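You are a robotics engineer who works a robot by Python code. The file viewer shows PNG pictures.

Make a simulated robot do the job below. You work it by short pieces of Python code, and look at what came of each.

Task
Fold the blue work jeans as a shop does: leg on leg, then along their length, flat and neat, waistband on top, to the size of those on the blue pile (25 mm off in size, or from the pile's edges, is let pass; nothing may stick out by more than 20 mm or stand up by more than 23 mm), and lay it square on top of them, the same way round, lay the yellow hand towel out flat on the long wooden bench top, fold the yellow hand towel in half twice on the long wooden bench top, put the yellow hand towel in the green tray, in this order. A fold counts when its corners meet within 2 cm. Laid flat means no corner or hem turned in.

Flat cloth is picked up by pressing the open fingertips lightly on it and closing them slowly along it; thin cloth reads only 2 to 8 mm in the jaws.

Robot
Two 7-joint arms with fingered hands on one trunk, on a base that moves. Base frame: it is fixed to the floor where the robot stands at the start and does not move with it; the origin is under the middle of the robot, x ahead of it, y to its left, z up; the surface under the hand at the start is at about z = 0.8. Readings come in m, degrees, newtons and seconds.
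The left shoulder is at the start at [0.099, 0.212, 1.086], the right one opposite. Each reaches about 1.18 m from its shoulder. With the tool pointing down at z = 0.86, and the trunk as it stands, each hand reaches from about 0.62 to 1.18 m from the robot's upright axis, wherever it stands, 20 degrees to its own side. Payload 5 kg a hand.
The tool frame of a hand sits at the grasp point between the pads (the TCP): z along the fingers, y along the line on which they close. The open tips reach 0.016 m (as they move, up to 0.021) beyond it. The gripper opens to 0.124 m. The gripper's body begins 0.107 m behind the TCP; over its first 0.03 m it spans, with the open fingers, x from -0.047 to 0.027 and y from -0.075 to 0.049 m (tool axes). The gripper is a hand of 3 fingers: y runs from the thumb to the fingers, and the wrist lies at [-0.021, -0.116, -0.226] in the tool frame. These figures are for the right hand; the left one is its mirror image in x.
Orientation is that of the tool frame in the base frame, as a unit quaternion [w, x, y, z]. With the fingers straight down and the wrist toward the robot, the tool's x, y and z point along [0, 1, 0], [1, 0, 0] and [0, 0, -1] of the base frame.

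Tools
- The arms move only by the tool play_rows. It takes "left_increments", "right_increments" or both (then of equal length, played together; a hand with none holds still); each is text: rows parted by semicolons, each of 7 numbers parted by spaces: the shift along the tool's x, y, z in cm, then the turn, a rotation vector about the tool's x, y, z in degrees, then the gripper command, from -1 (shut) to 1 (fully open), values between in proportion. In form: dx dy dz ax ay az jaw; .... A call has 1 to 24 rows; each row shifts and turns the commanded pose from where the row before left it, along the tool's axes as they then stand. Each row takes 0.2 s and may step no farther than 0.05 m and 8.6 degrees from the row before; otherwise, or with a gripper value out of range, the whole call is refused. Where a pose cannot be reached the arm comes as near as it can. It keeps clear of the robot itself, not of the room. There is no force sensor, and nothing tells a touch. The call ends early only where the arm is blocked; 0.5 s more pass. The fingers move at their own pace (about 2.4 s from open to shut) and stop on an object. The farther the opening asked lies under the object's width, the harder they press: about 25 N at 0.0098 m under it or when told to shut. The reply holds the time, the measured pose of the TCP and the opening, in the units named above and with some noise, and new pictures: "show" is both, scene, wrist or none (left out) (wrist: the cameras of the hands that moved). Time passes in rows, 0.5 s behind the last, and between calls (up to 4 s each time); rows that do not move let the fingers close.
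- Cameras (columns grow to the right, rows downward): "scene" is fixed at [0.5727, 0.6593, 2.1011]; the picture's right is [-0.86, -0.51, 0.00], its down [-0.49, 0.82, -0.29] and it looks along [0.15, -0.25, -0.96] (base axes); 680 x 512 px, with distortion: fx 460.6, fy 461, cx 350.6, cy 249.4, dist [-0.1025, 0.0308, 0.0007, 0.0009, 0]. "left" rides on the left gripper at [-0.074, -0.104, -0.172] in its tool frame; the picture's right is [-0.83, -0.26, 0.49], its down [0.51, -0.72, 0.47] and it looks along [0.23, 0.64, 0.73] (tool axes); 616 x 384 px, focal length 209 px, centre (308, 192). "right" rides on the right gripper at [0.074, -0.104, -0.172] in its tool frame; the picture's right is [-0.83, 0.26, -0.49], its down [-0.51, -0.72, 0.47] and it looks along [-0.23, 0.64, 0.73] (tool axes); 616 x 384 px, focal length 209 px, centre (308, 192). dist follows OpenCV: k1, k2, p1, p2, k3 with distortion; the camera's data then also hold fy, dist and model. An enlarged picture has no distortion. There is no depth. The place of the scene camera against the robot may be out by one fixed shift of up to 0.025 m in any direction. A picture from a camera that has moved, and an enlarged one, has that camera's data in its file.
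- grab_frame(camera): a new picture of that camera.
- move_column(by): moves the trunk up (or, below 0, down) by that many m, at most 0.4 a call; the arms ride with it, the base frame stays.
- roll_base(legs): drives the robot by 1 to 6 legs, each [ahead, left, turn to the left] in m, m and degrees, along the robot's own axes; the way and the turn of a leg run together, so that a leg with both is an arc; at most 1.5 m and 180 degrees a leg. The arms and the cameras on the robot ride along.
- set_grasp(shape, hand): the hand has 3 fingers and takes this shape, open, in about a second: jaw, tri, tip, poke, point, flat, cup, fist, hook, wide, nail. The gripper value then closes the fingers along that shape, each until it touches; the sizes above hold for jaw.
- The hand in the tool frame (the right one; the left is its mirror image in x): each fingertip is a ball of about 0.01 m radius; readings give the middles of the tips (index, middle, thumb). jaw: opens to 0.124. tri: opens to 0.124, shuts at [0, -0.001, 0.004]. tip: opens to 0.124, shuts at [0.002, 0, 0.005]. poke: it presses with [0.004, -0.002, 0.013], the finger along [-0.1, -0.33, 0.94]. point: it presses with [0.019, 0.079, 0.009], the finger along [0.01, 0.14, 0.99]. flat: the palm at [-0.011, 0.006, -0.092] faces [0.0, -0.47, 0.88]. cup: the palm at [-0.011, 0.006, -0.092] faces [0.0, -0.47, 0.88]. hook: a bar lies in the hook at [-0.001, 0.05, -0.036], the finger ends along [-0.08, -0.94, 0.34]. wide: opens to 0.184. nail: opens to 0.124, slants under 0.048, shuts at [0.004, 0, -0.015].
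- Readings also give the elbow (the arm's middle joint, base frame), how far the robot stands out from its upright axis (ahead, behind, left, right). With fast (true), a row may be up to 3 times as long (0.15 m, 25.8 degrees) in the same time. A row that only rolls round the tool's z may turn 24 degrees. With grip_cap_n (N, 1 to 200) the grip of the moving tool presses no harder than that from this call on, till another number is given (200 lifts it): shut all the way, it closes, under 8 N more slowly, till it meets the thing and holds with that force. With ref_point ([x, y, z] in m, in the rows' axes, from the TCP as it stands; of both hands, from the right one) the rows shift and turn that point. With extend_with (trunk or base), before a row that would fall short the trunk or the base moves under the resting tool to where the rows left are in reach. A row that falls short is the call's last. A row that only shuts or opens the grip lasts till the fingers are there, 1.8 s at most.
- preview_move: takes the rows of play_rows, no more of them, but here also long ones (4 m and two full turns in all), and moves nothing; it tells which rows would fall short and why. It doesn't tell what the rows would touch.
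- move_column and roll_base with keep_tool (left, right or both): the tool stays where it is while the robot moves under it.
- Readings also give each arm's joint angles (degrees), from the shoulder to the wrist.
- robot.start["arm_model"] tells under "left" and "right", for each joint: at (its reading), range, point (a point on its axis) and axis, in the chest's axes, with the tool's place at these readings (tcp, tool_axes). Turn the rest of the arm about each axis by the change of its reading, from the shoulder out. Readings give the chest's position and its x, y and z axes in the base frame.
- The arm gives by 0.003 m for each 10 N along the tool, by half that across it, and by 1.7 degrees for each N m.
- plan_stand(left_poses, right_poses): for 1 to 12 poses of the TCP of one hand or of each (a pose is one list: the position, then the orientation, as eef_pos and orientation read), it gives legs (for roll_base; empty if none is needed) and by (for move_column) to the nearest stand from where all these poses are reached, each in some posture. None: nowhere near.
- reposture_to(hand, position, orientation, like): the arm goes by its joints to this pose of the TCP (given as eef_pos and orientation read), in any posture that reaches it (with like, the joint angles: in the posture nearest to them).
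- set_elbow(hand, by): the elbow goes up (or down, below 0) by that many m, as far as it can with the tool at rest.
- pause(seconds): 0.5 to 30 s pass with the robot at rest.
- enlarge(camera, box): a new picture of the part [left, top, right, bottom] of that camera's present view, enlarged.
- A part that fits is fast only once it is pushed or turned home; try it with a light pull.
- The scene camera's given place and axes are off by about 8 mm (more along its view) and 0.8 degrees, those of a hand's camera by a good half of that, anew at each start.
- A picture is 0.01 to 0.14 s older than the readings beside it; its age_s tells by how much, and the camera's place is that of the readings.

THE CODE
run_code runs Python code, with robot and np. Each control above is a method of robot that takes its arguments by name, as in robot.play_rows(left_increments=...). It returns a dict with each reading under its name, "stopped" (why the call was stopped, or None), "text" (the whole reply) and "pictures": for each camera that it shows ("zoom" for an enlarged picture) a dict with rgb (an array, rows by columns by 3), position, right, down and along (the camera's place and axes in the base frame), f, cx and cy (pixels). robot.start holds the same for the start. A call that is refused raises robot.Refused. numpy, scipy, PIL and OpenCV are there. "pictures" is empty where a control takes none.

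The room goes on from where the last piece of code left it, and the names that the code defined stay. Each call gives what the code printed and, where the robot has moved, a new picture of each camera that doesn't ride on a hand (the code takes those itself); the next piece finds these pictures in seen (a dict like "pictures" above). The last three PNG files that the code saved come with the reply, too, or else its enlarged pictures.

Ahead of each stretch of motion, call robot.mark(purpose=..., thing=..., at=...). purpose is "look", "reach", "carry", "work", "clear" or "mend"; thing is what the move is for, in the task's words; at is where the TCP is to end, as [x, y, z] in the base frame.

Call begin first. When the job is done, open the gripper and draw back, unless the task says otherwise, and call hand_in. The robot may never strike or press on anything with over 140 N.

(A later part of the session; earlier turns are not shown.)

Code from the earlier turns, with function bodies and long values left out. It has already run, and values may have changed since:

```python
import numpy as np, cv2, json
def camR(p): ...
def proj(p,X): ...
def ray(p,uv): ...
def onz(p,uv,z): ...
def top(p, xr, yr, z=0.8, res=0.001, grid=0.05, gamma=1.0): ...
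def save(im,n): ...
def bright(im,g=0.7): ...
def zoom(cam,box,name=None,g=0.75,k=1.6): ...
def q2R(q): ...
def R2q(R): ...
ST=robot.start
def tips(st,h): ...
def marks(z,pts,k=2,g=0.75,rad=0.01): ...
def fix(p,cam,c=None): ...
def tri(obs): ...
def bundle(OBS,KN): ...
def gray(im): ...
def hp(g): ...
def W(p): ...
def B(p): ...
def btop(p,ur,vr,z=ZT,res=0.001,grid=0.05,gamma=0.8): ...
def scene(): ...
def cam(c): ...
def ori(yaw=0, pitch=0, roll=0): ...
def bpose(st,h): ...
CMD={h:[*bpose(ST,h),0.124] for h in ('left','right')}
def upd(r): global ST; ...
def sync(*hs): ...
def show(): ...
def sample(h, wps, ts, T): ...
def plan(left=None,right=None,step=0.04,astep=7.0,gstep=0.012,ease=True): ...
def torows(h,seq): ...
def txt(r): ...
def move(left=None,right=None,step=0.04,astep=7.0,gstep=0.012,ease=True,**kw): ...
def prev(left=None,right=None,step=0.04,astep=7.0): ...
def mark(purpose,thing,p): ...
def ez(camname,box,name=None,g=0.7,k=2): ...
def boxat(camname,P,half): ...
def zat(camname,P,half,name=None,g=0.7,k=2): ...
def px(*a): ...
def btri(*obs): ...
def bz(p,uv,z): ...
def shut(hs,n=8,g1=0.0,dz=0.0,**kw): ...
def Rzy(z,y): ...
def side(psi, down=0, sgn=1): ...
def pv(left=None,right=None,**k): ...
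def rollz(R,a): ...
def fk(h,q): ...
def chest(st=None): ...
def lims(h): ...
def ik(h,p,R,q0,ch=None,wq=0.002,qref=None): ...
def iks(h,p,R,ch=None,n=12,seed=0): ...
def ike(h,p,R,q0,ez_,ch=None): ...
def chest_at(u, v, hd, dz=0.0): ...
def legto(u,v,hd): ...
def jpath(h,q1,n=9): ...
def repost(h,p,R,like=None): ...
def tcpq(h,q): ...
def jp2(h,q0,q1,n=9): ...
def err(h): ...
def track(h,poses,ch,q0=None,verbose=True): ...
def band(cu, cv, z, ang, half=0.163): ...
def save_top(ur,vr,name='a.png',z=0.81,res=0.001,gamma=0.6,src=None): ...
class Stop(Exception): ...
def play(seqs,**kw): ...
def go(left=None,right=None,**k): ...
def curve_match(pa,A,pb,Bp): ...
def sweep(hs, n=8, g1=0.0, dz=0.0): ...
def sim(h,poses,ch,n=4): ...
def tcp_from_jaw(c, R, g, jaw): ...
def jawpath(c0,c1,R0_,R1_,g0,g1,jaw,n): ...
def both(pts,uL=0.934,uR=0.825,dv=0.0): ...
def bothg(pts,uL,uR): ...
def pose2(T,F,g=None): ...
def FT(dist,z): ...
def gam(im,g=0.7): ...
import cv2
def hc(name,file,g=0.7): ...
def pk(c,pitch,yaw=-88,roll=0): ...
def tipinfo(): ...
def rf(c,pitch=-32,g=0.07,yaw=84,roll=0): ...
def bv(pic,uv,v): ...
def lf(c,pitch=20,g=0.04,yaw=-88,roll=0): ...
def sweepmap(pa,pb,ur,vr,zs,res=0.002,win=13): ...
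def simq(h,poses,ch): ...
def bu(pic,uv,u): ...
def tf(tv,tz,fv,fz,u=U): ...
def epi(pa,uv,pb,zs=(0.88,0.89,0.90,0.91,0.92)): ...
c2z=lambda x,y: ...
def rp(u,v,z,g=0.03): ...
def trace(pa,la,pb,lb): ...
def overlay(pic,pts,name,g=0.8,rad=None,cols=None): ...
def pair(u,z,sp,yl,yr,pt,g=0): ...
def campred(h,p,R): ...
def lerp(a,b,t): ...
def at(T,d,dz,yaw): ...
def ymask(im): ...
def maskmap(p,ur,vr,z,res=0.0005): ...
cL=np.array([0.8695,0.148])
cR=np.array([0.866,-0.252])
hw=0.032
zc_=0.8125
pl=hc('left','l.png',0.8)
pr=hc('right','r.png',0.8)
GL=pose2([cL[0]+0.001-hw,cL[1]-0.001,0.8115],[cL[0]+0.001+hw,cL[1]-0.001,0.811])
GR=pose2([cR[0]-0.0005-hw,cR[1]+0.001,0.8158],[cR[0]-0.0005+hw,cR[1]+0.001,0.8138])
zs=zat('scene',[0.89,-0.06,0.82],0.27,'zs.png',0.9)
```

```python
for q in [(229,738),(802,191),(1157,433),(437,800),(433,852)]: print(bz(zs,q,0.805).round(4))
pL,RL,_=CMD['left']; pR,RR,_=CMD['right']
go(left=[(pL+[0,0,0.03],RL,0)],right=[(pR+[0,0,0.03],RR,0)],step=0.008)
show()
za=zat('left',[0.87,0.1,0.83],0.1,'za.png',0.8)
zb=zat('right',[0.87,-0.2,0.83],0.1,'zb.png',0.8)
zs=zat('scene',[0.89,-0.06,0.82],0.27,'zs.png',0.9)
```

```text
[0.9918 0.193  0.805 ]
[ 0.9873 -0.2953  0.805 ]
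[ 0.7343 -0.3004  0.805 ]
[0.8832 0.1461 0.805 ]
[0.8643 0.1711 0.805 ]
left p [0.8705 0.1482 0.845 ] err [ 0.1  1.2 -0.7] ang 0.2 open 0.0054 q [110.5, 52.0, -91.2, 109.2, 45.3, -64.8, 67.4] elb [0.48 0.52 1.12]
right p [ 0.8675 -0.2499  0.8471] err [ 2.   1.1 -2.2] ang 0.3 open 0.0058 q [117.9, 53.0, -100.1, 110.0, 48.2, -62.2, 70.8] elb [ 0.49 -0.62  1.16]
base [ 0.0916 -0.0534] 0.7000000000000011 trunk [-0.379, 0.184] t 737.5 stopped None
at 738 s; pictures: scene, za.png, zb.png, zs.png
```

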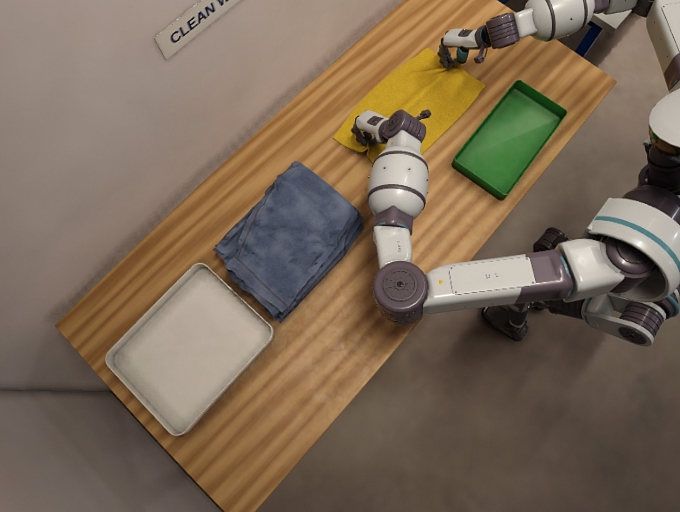

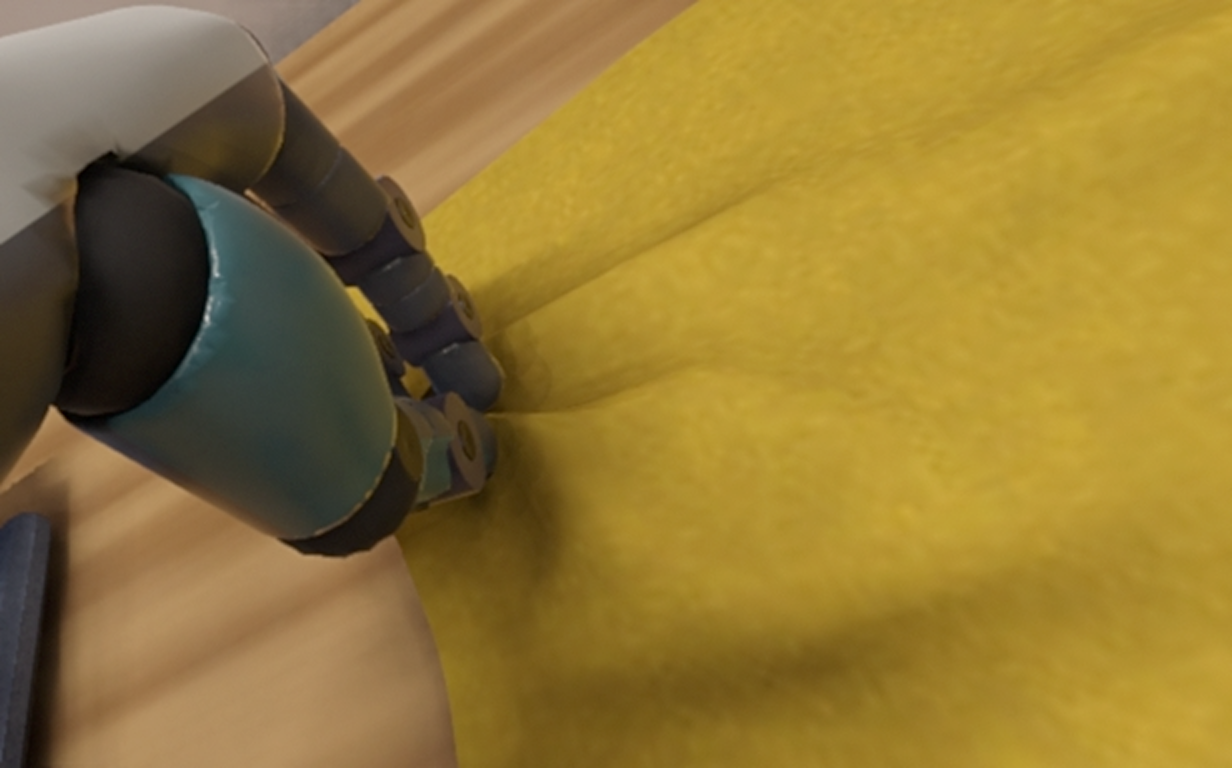

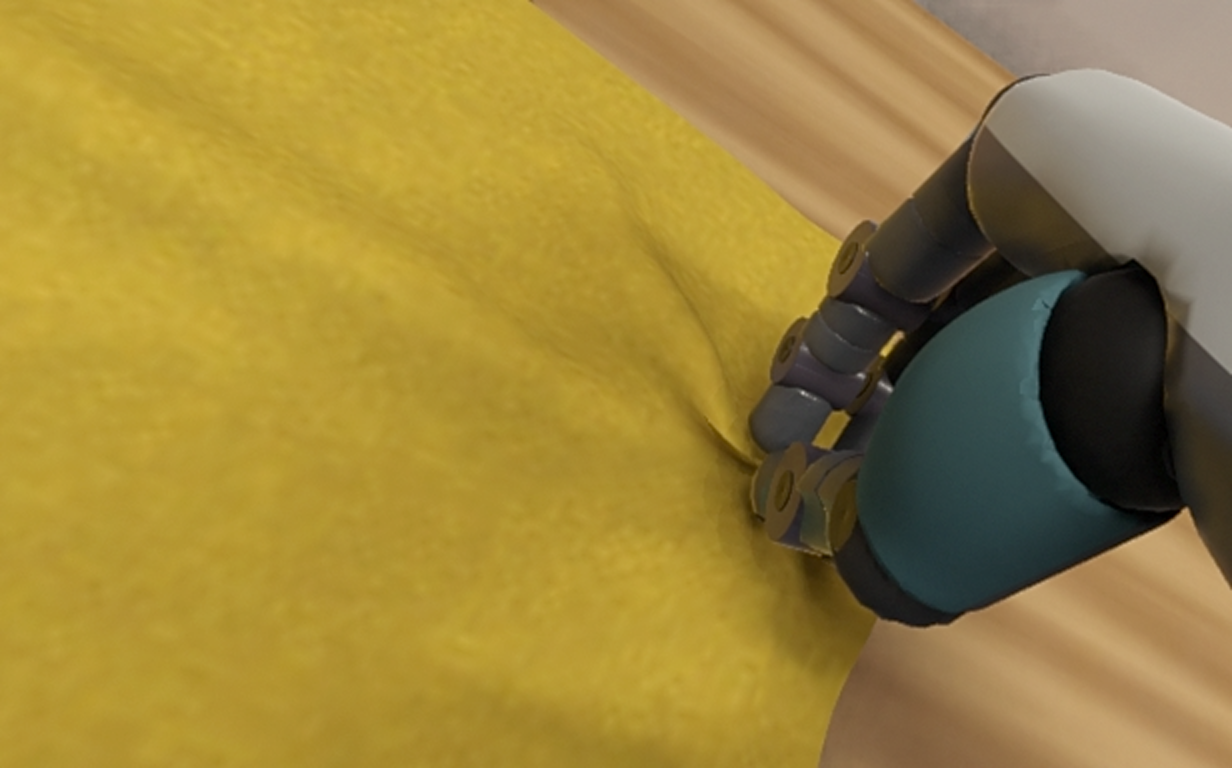

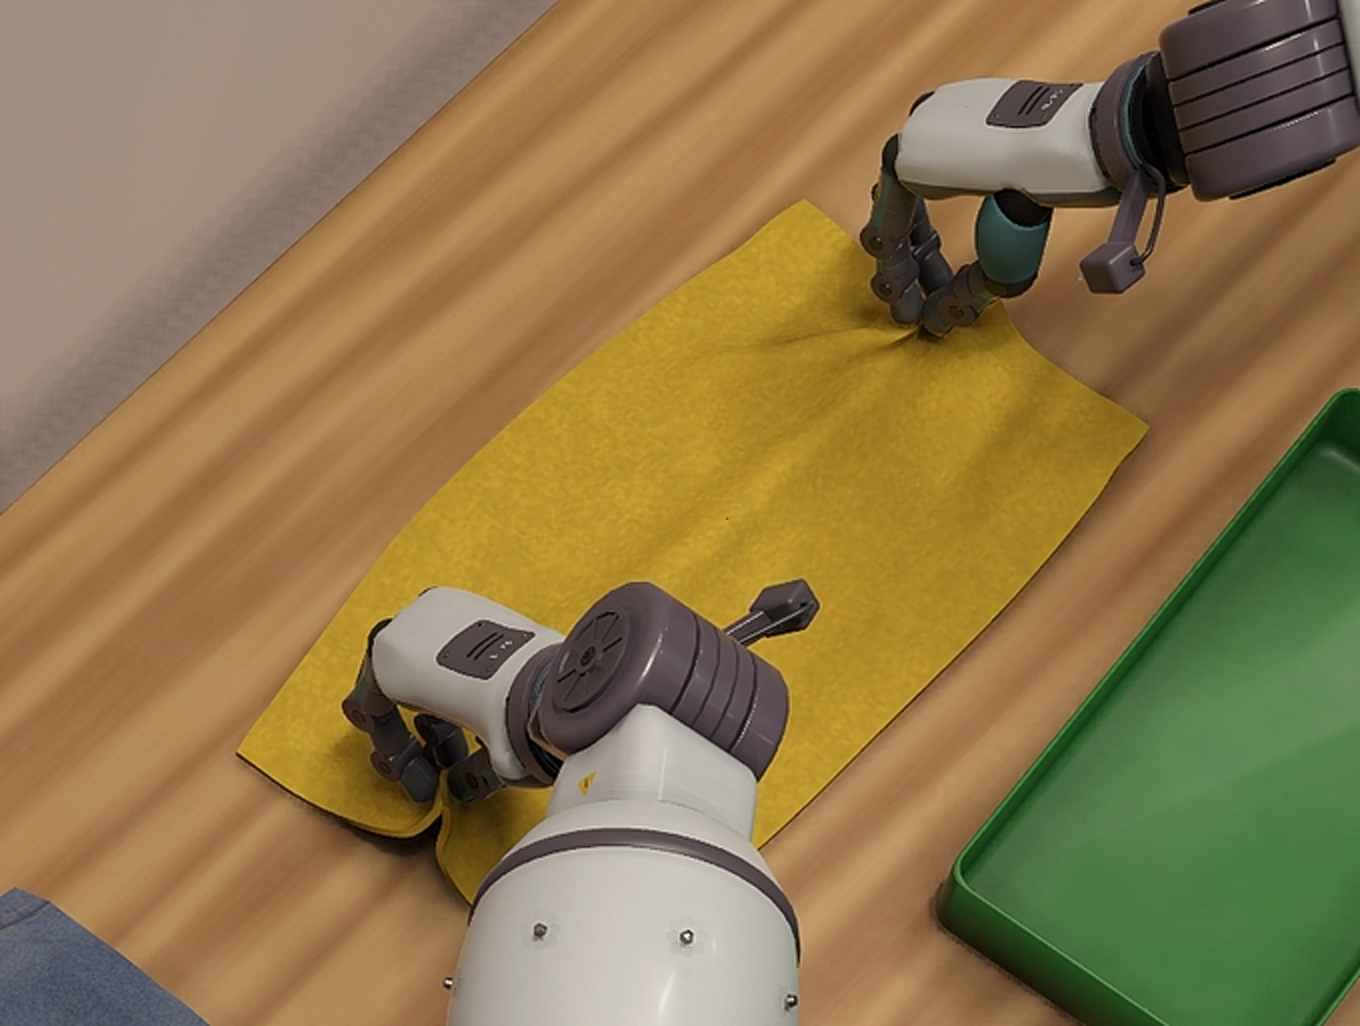

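```python
go(left=[(np.array([0.875,0.149,0.93]),ori(0,5),0),(np.array([0.90,0.150,0.975]),ori(0,10),0),(np.array([0.96,0.150,0.99]),ori(0,15),0)],
   right=[(np.array([0.873,-0.253,0.932]),ori(0,5),0),(np.array([0.90,-0.254,0.977]),ori(0,10),0),(np.array([0.96,-0.254,0.992]),ori(0,15),0)],step=0.02)
show()
pl=hc('left','l.png',0.8); pr=hc('right','r.png',0.8)
zs=zat('scene',[0.96,-0.04,0.9],0.27,'zs.png',0.9)
```

```text
left p [0.9614 0.1518 0.9897] err [ 1.4  1.8 -0.3] ang 0.1 open 0.0029 q [117.3, 50.2, -86.7, 104.3, 42.7, -62.7, 64.4] elb [0.5  0.51 1.17]
right p [ 0.9612 -0.254   0.9922] err [1.2 0.  0.2] ang 0.2 open 0.0057 q [123.0, 51.5, -93.9, 105.2, 43.5, -60.7, 68.3] elb [ 0.5  -0.62  1.2 ]
base [ 0.0916 -0.0534] 0.7000000000000011 trunk [-0.379, 0.184] t 740.3 stopped None
at 742 s; pictures: scene, l.png, r.png, zs.png
```

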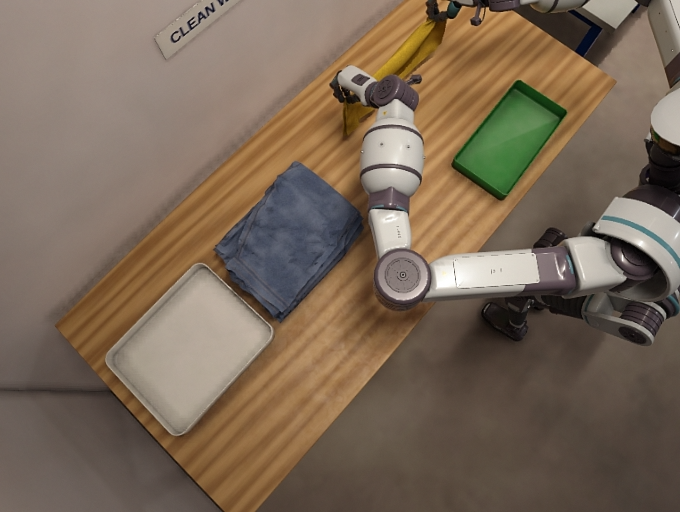

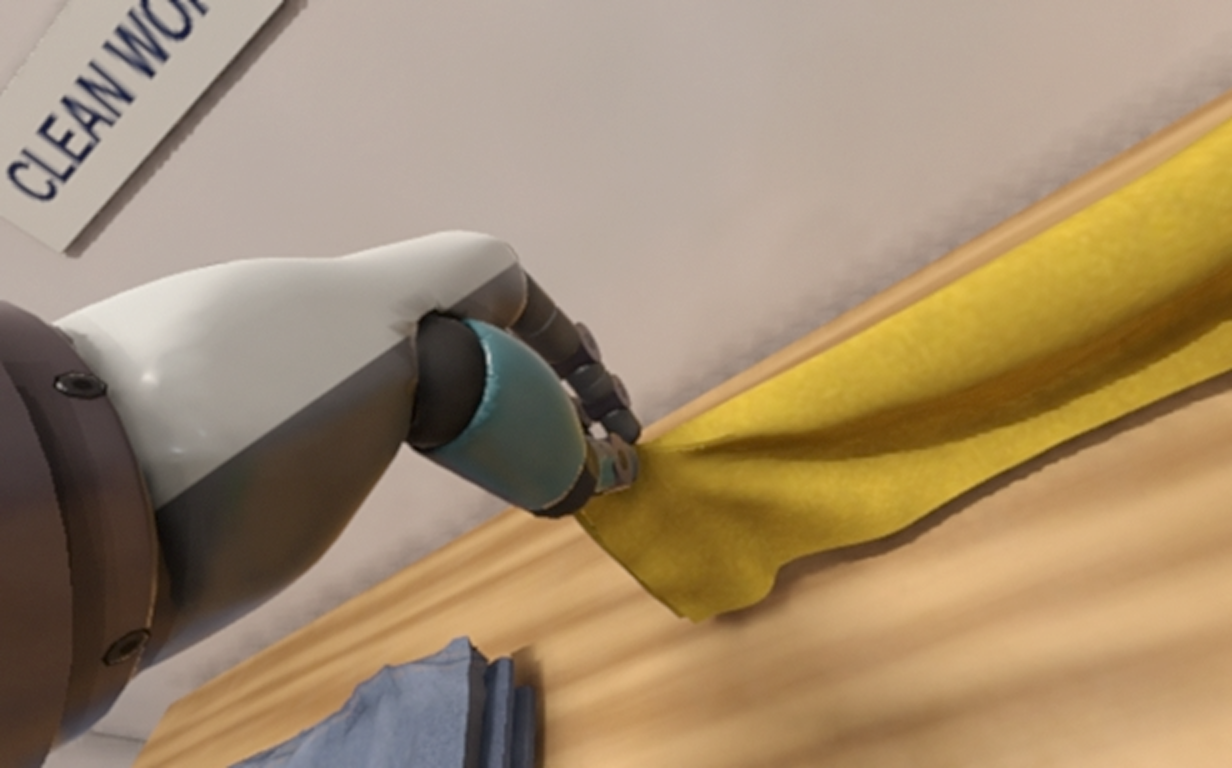

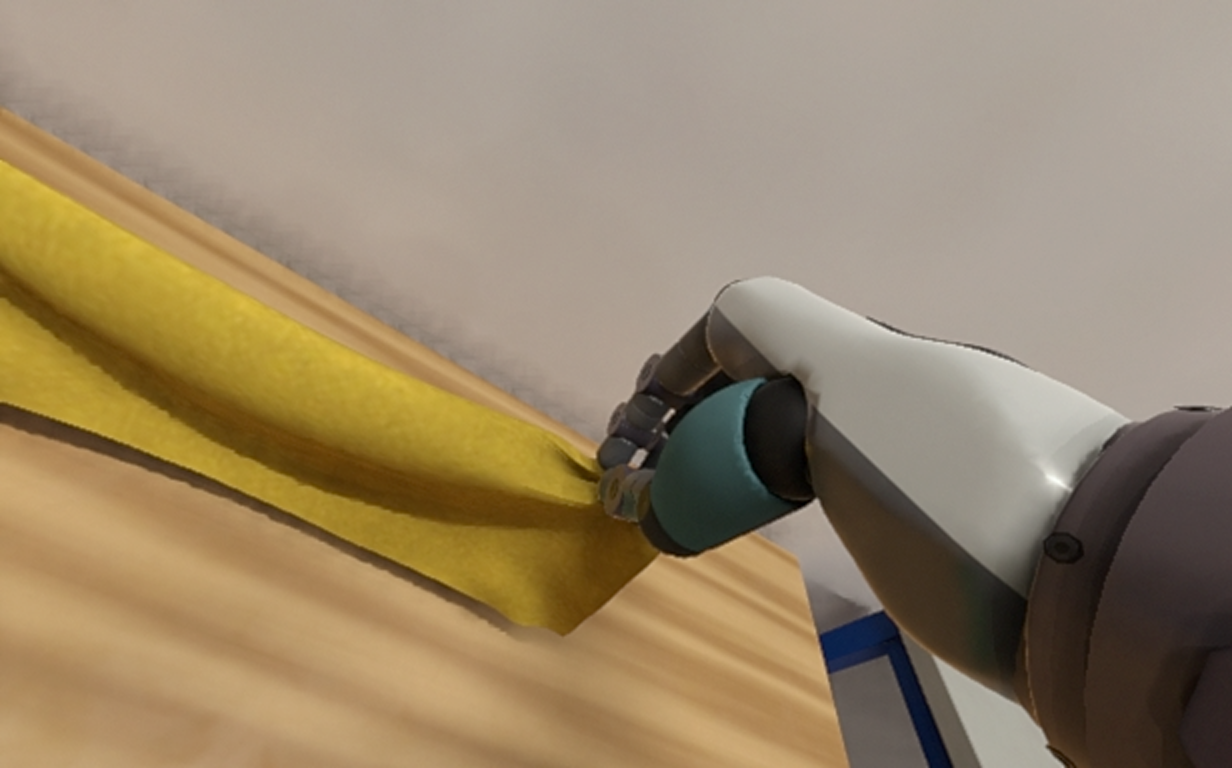

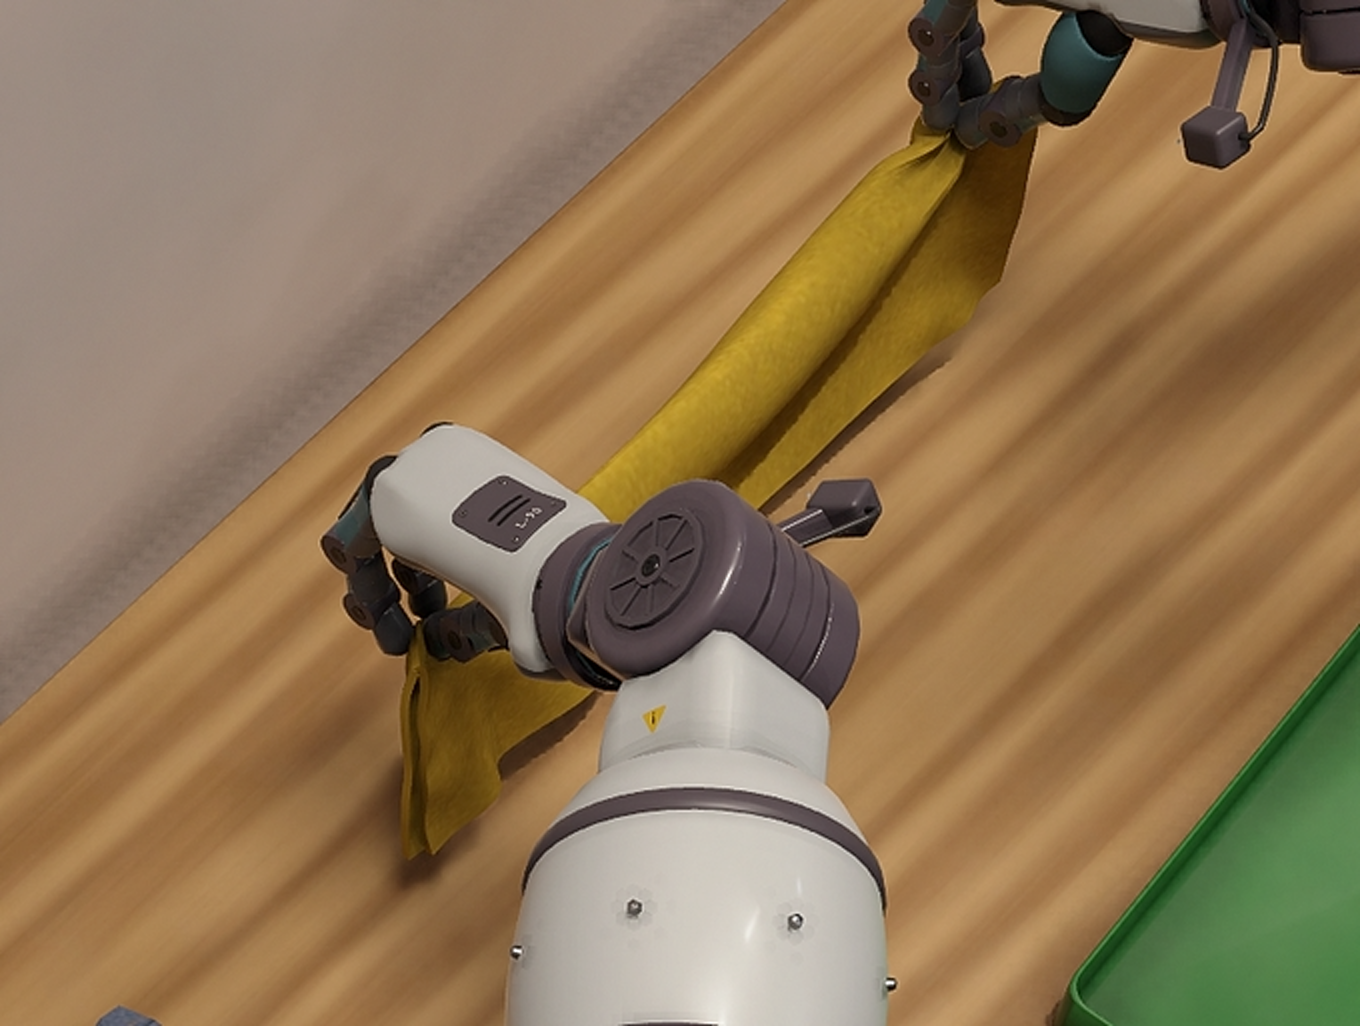

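```python
print('hem'); trace(zs,[(965,322),(920,358),(860,412),(800,472)],pr,[(560,633),(500,612),(420,575),(300,520),(200,478),(100,438),(0,402)])
print('hem/l'); trace(zs,[(860,412),(800,472),(575,700),(510,745)],pl,[(1231,370),(1100,425),(1000,472),(900,530),(790,562)])
print('NL',btri((zs,(433,853)),(pl,(697,622))),'FL',btri((zs,(408,860)),(pl,(678,616))),'NR',btri((zs,(1001,280)),(pr,(563,634))))
```

```text
hem
(965, 322) [ 0.9177 -0.2231  0.9035] 0.0 [477. 601.]
(920, 358) [ 0.9584 -0.2608  0.8115] 0.0 [500. 612.]
(860, 412) [ 0.9735 -0.2331  0.7796] 0.0 [460. 594.]
(800, 472) [ 0.9465 -0.1328  0.8448] 0.0 [326. 532.]
hem/l
(860, 412) [ 0.9337 -0.1346  0.8758] 124.4 [1231.  370.]
(800, 472) [ 0.9479 -0.1333  0.8423] 6.4 [1231.  370.]
(575, 700) [0.9563 0.0396 0.8122] 0.0 [900. 530.]
(510, 745) [1.0299 0.0033 0.6536] 0.0 [914. 522.]
NL (array([0.9355, 0.179 , 0.8525]), [array([-1., -1.]), array([0., 1.])]) FL (array([0.9429, 0.1906, 0.8529]), [array([-2., -2.]), array([1., 2.])]) NR (array([ 0.9382, -0.2928,  0.8612]), [array([-1., -1.]), array([-1.,  1.])])
at 742 s; pictures: none, as the robot has not moved
```

```python
def pr2(u,z,pt,sl=0.150,sr=-0.254): return (np.array([u,sl,z]),ori(0,pt),0),(np.array([u,sr,z+0.001]),ori(0,pt),0)
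way=[pr2(1.01,1.008,18),pr2(1.025,1.005,20),pr2(0.985,0.975,22),pr2(0.925,0.91,27),pr2(0.87,0.855,32),pr2(0.838,0.832,35),pr2(0.842,0.826,35)]
Lw=[w[0] for w in way]; Rw=[w[1] for w in way]
print(simq('right',[(p,R) for p,R,g in Rw[-2:]],chest())[0])
mark('work','yellow hand towel',Lw[-1][0])
go(left=Lw,right=Rw,step=0.02); show()
pl=hc('left','l.png',0.8); pr=hc('right','r.png',0.8)
zs=zat('scene',[0.9,-0.04,0.82],0.25,'zs.png',0.9)
```

```text
r [ 0.84 -0.25  0.83] [ 134.   48. -141.  124.  -10.  -70.  126.] e 0.000 m 5 elb [ 0.51 -0.6   1.24] wr [ 0.61 -0.28  0.95]
   r [ 0.84 -0.25  0.83] [ 134.   47. -142.  123.  -10.  -70.  127.] e 0.000 m 5 elb [ 0.52 -0.59  1.24] wr [ 0.62 -0.28  0.95]

left p [0.8427 0.1507 0.8255] err [ 0.7  0.7 -0.5] ang 0.2 open 0.0023 q [93.5, 58.6, -90.0, 122.6, -11.0, -63.9, 94.8] elb [0.41 0.55 1.05]
right p [ 0.8444 -0.256   0.8249] err [ 2.4 -2.  -2.1] ang 0.0 open 0.0056 q [99.2, 59.5, -97.1, 122.9, -11.2, -64.8, 98.8] elb [ 0.43 -0.65  1.07]
base [ 0.0917 -0.0535] 0.7000000000000011 trunk [-0.374, 0.189] t 745.9 stopped None
at 746 s; pictures: scene, l.png, r.png, zs.png
```

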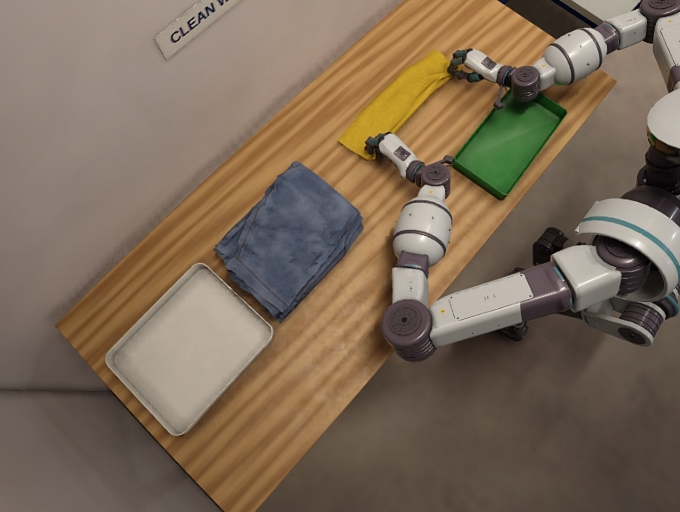

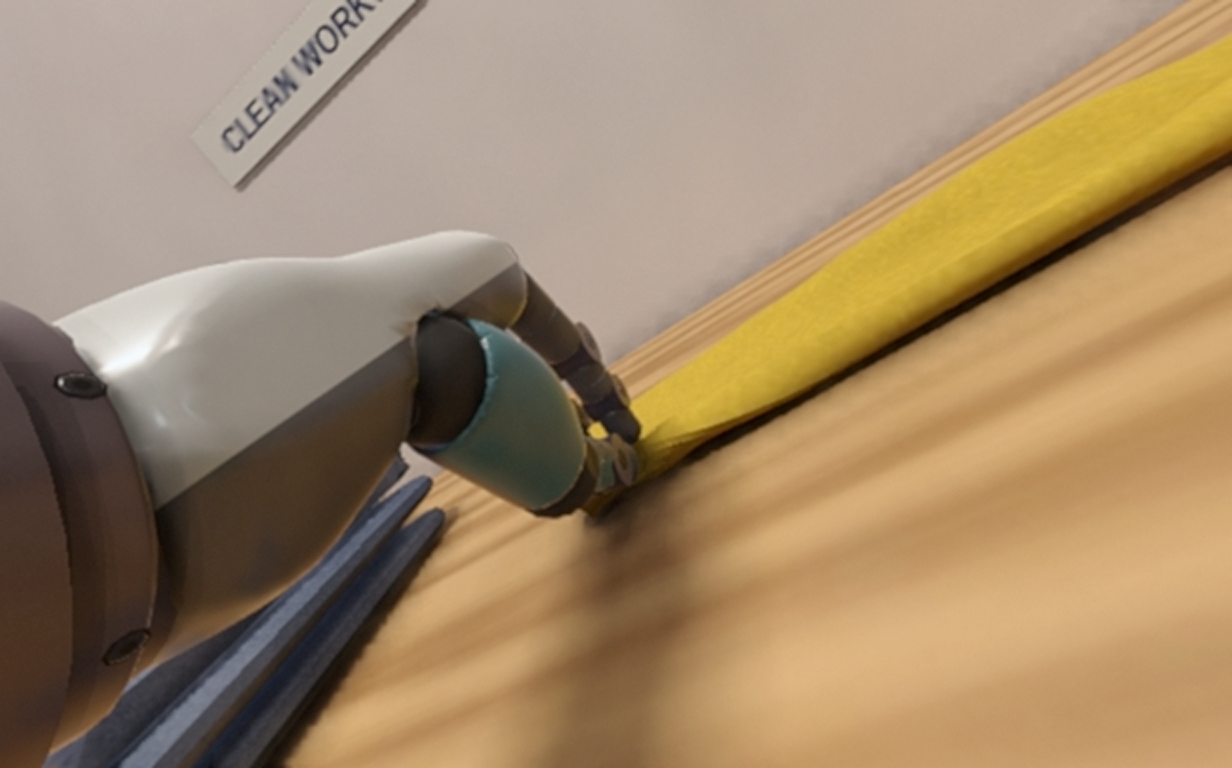

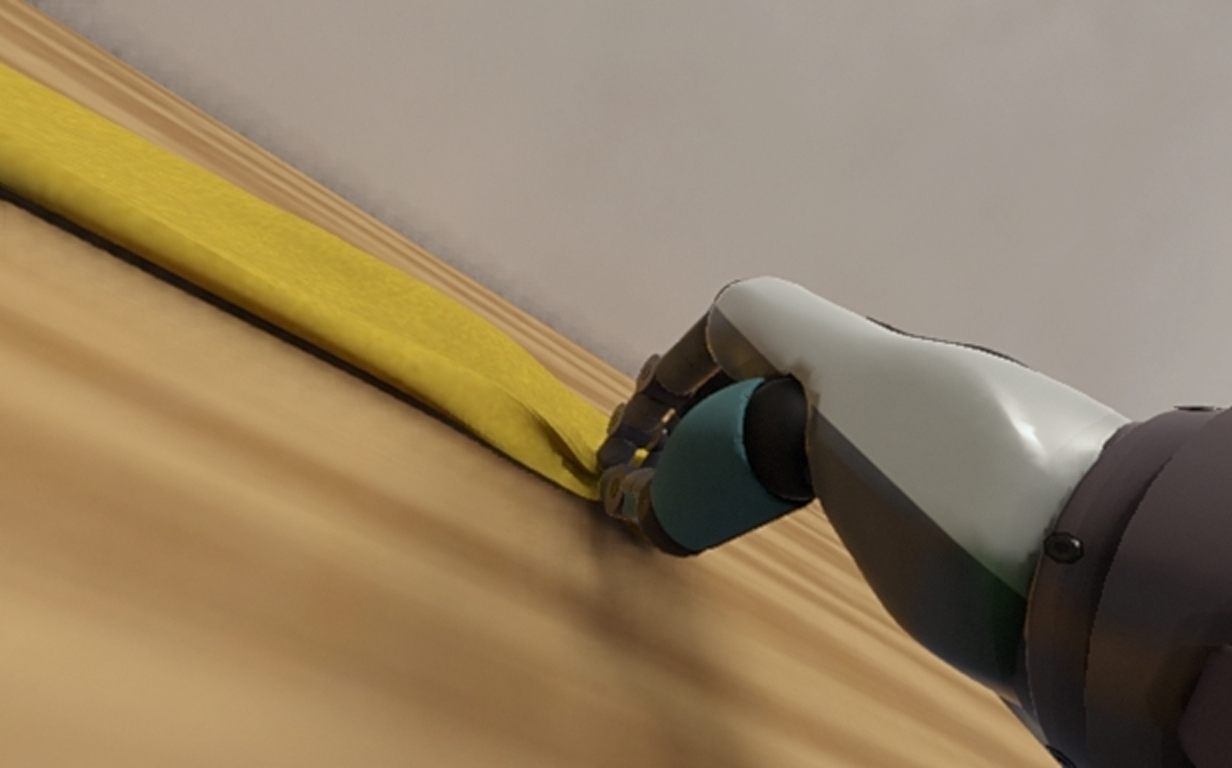

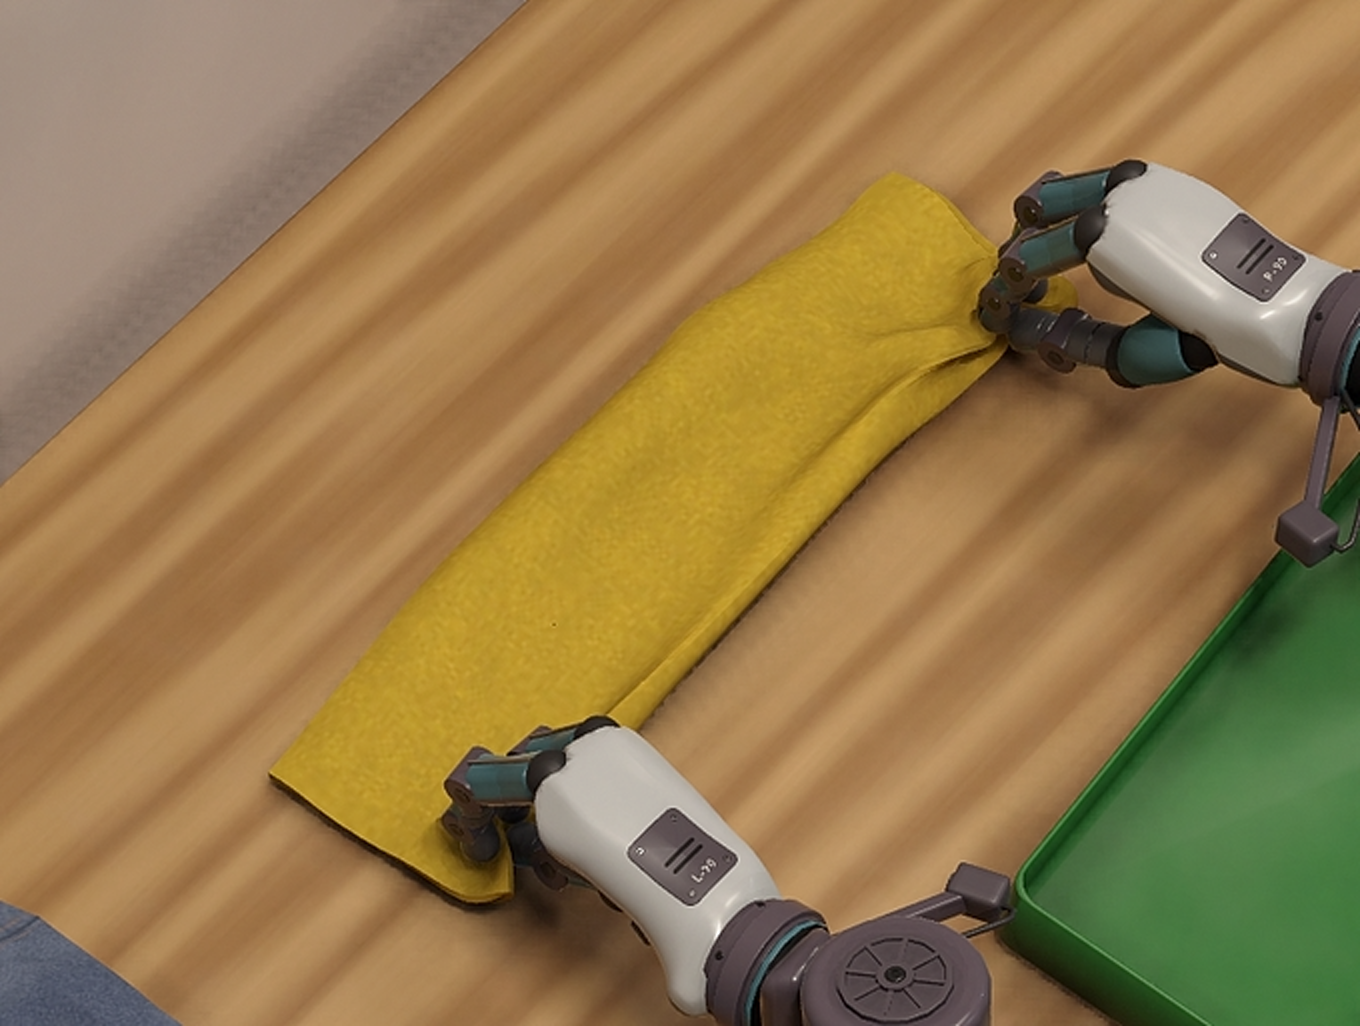

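```python
z1=zat('scene',[0.91,0.17,0.81],0.07,'z1.png',0.7)
z2=zat('scene',[0.92,-0.24,0.81],0.09,'z2.png',0.8)
save(btop(zs,(0.75,1.1),(-0.35,0.25),z=0.809,res=0.0005,gamma=0.9),'top.png')
```

```text
at 746 s; pictures: z1.png, z2.png, top.png
```

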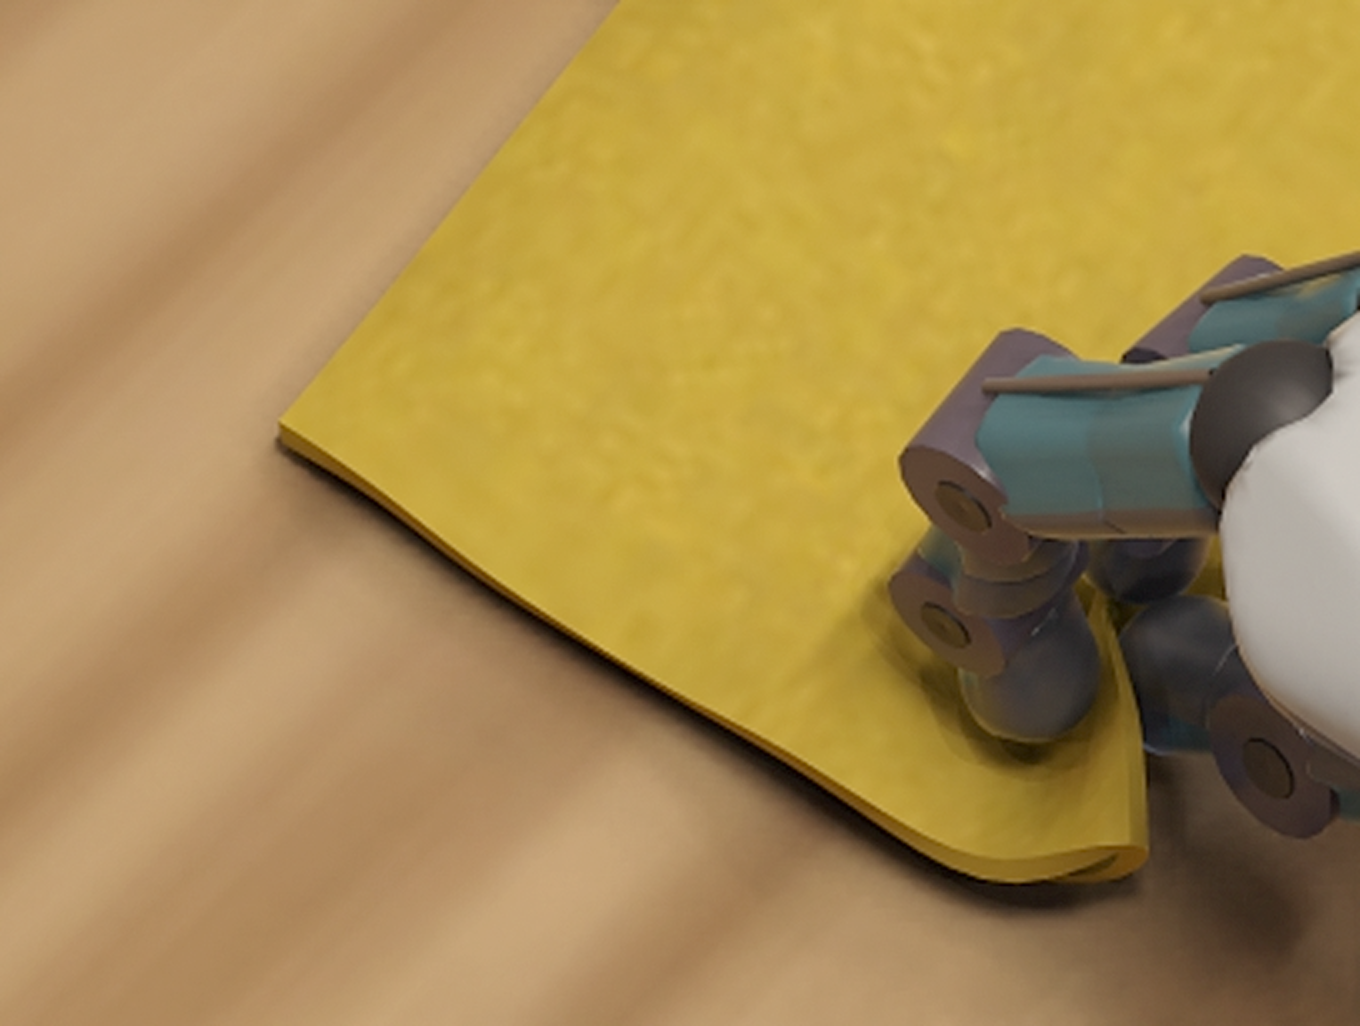

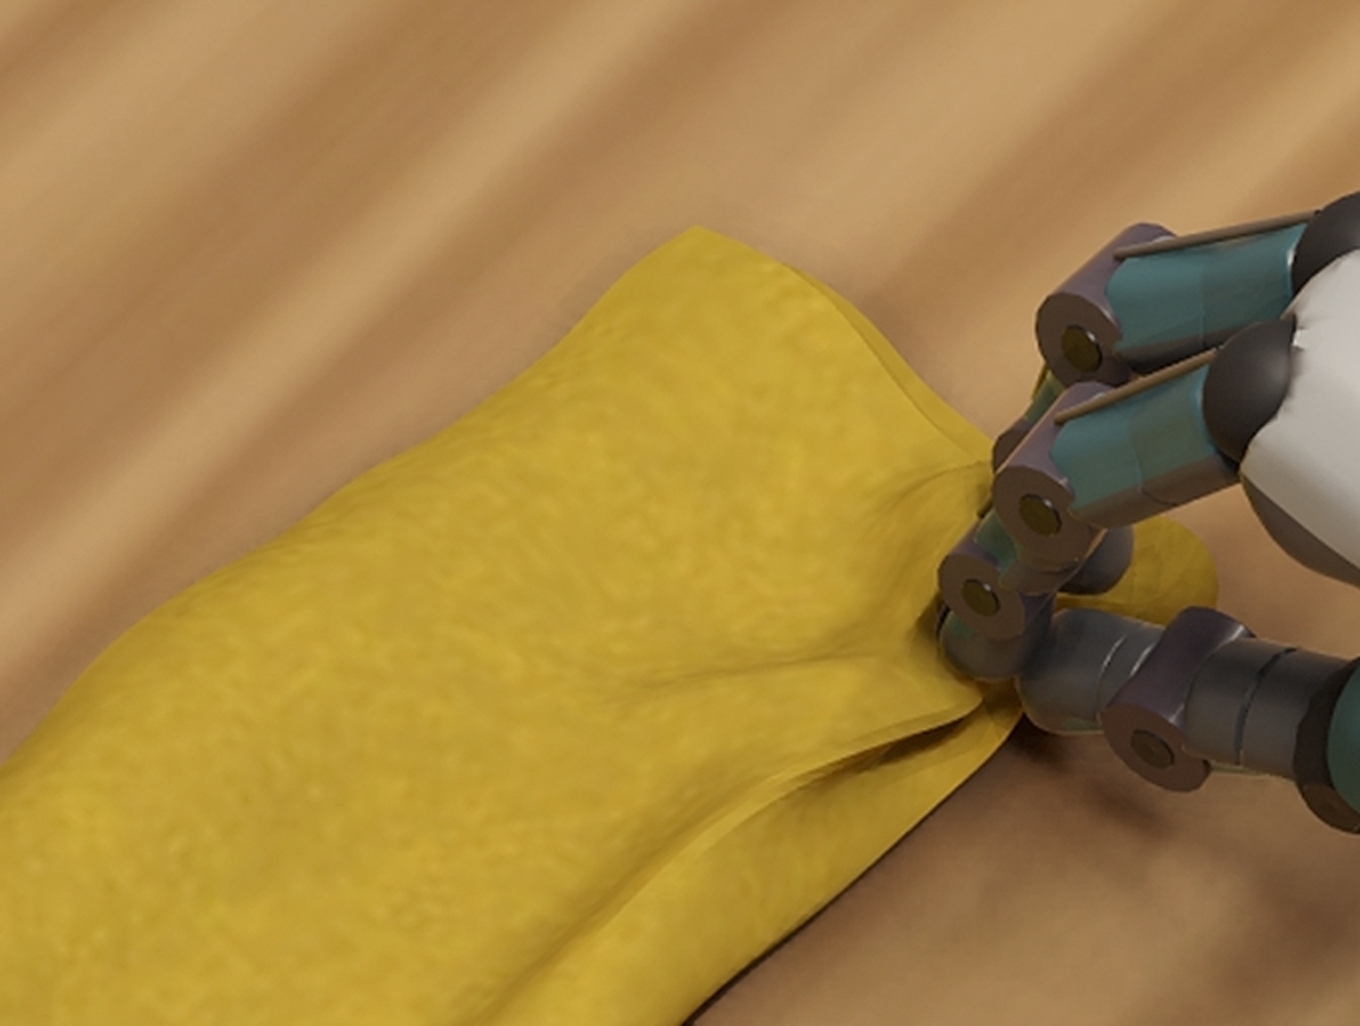

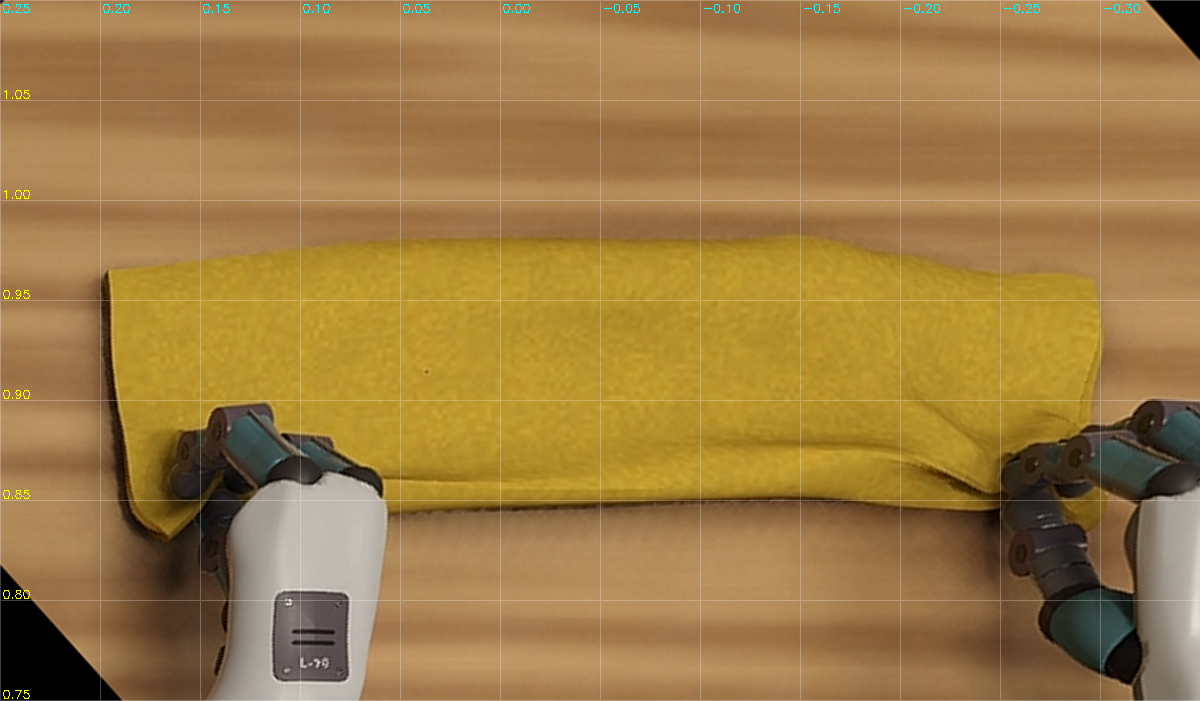

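```python
pL_=ez('left',[300,0,616,240],'l.png',0.8); pR_=ez('right',[0,0,330,260],'r.png',0.8)
res={}
for nm,p in (('scene',zs),('left',pL_),('right',pR_)):
    us,vs,M=maskmap(p,(0.75,1.15),(-0.35,0.25),0.809)
    res[nm]=[(v,float(us[M[:,np.argmin(abs(vs-v))]].max().round(3))) if M[:,np.argmin(abs(vs-v))].any() else None for v in (0.15,0.1,0.05,0,-0.05,-0.1,-0.15,-0.2,-0.24)]
    print(nm,B(p['position']).round(3),res[nm])
```

```text
scene [0.435 0.738 2.096] [(0.15, 0.97), (0.1, 0.976), (0.05, 0.98), (0, 0.981), (-0.05, 0.98), (-0.1, 0.979), (-0.15, 0.982), (-0.2, 0.972), (-0.24, 0.964)]
left [0.659 0.079 0.904] [(0.15, 0.969), (0.1, 0.98), (0.05, 0.994), (0, 1.001), (-0.05, 1.021), (-0.1, 1.03), (-0.15, 1.04), (-0.2, 1.04), (-0.24, 1.01)]
right [ 0.659 -0.176  0.91 ] [(0.15, 0.964), (0.1, 0.976), (0.05, 0.992), (0, 1.008), (-0.05, 1.021), (-0.1, 1.03), (-0.15, 1.024), (-0.2, 0.992), (-0.24, 0.973)]
at 746 s; pictures: l.png, r.png
```

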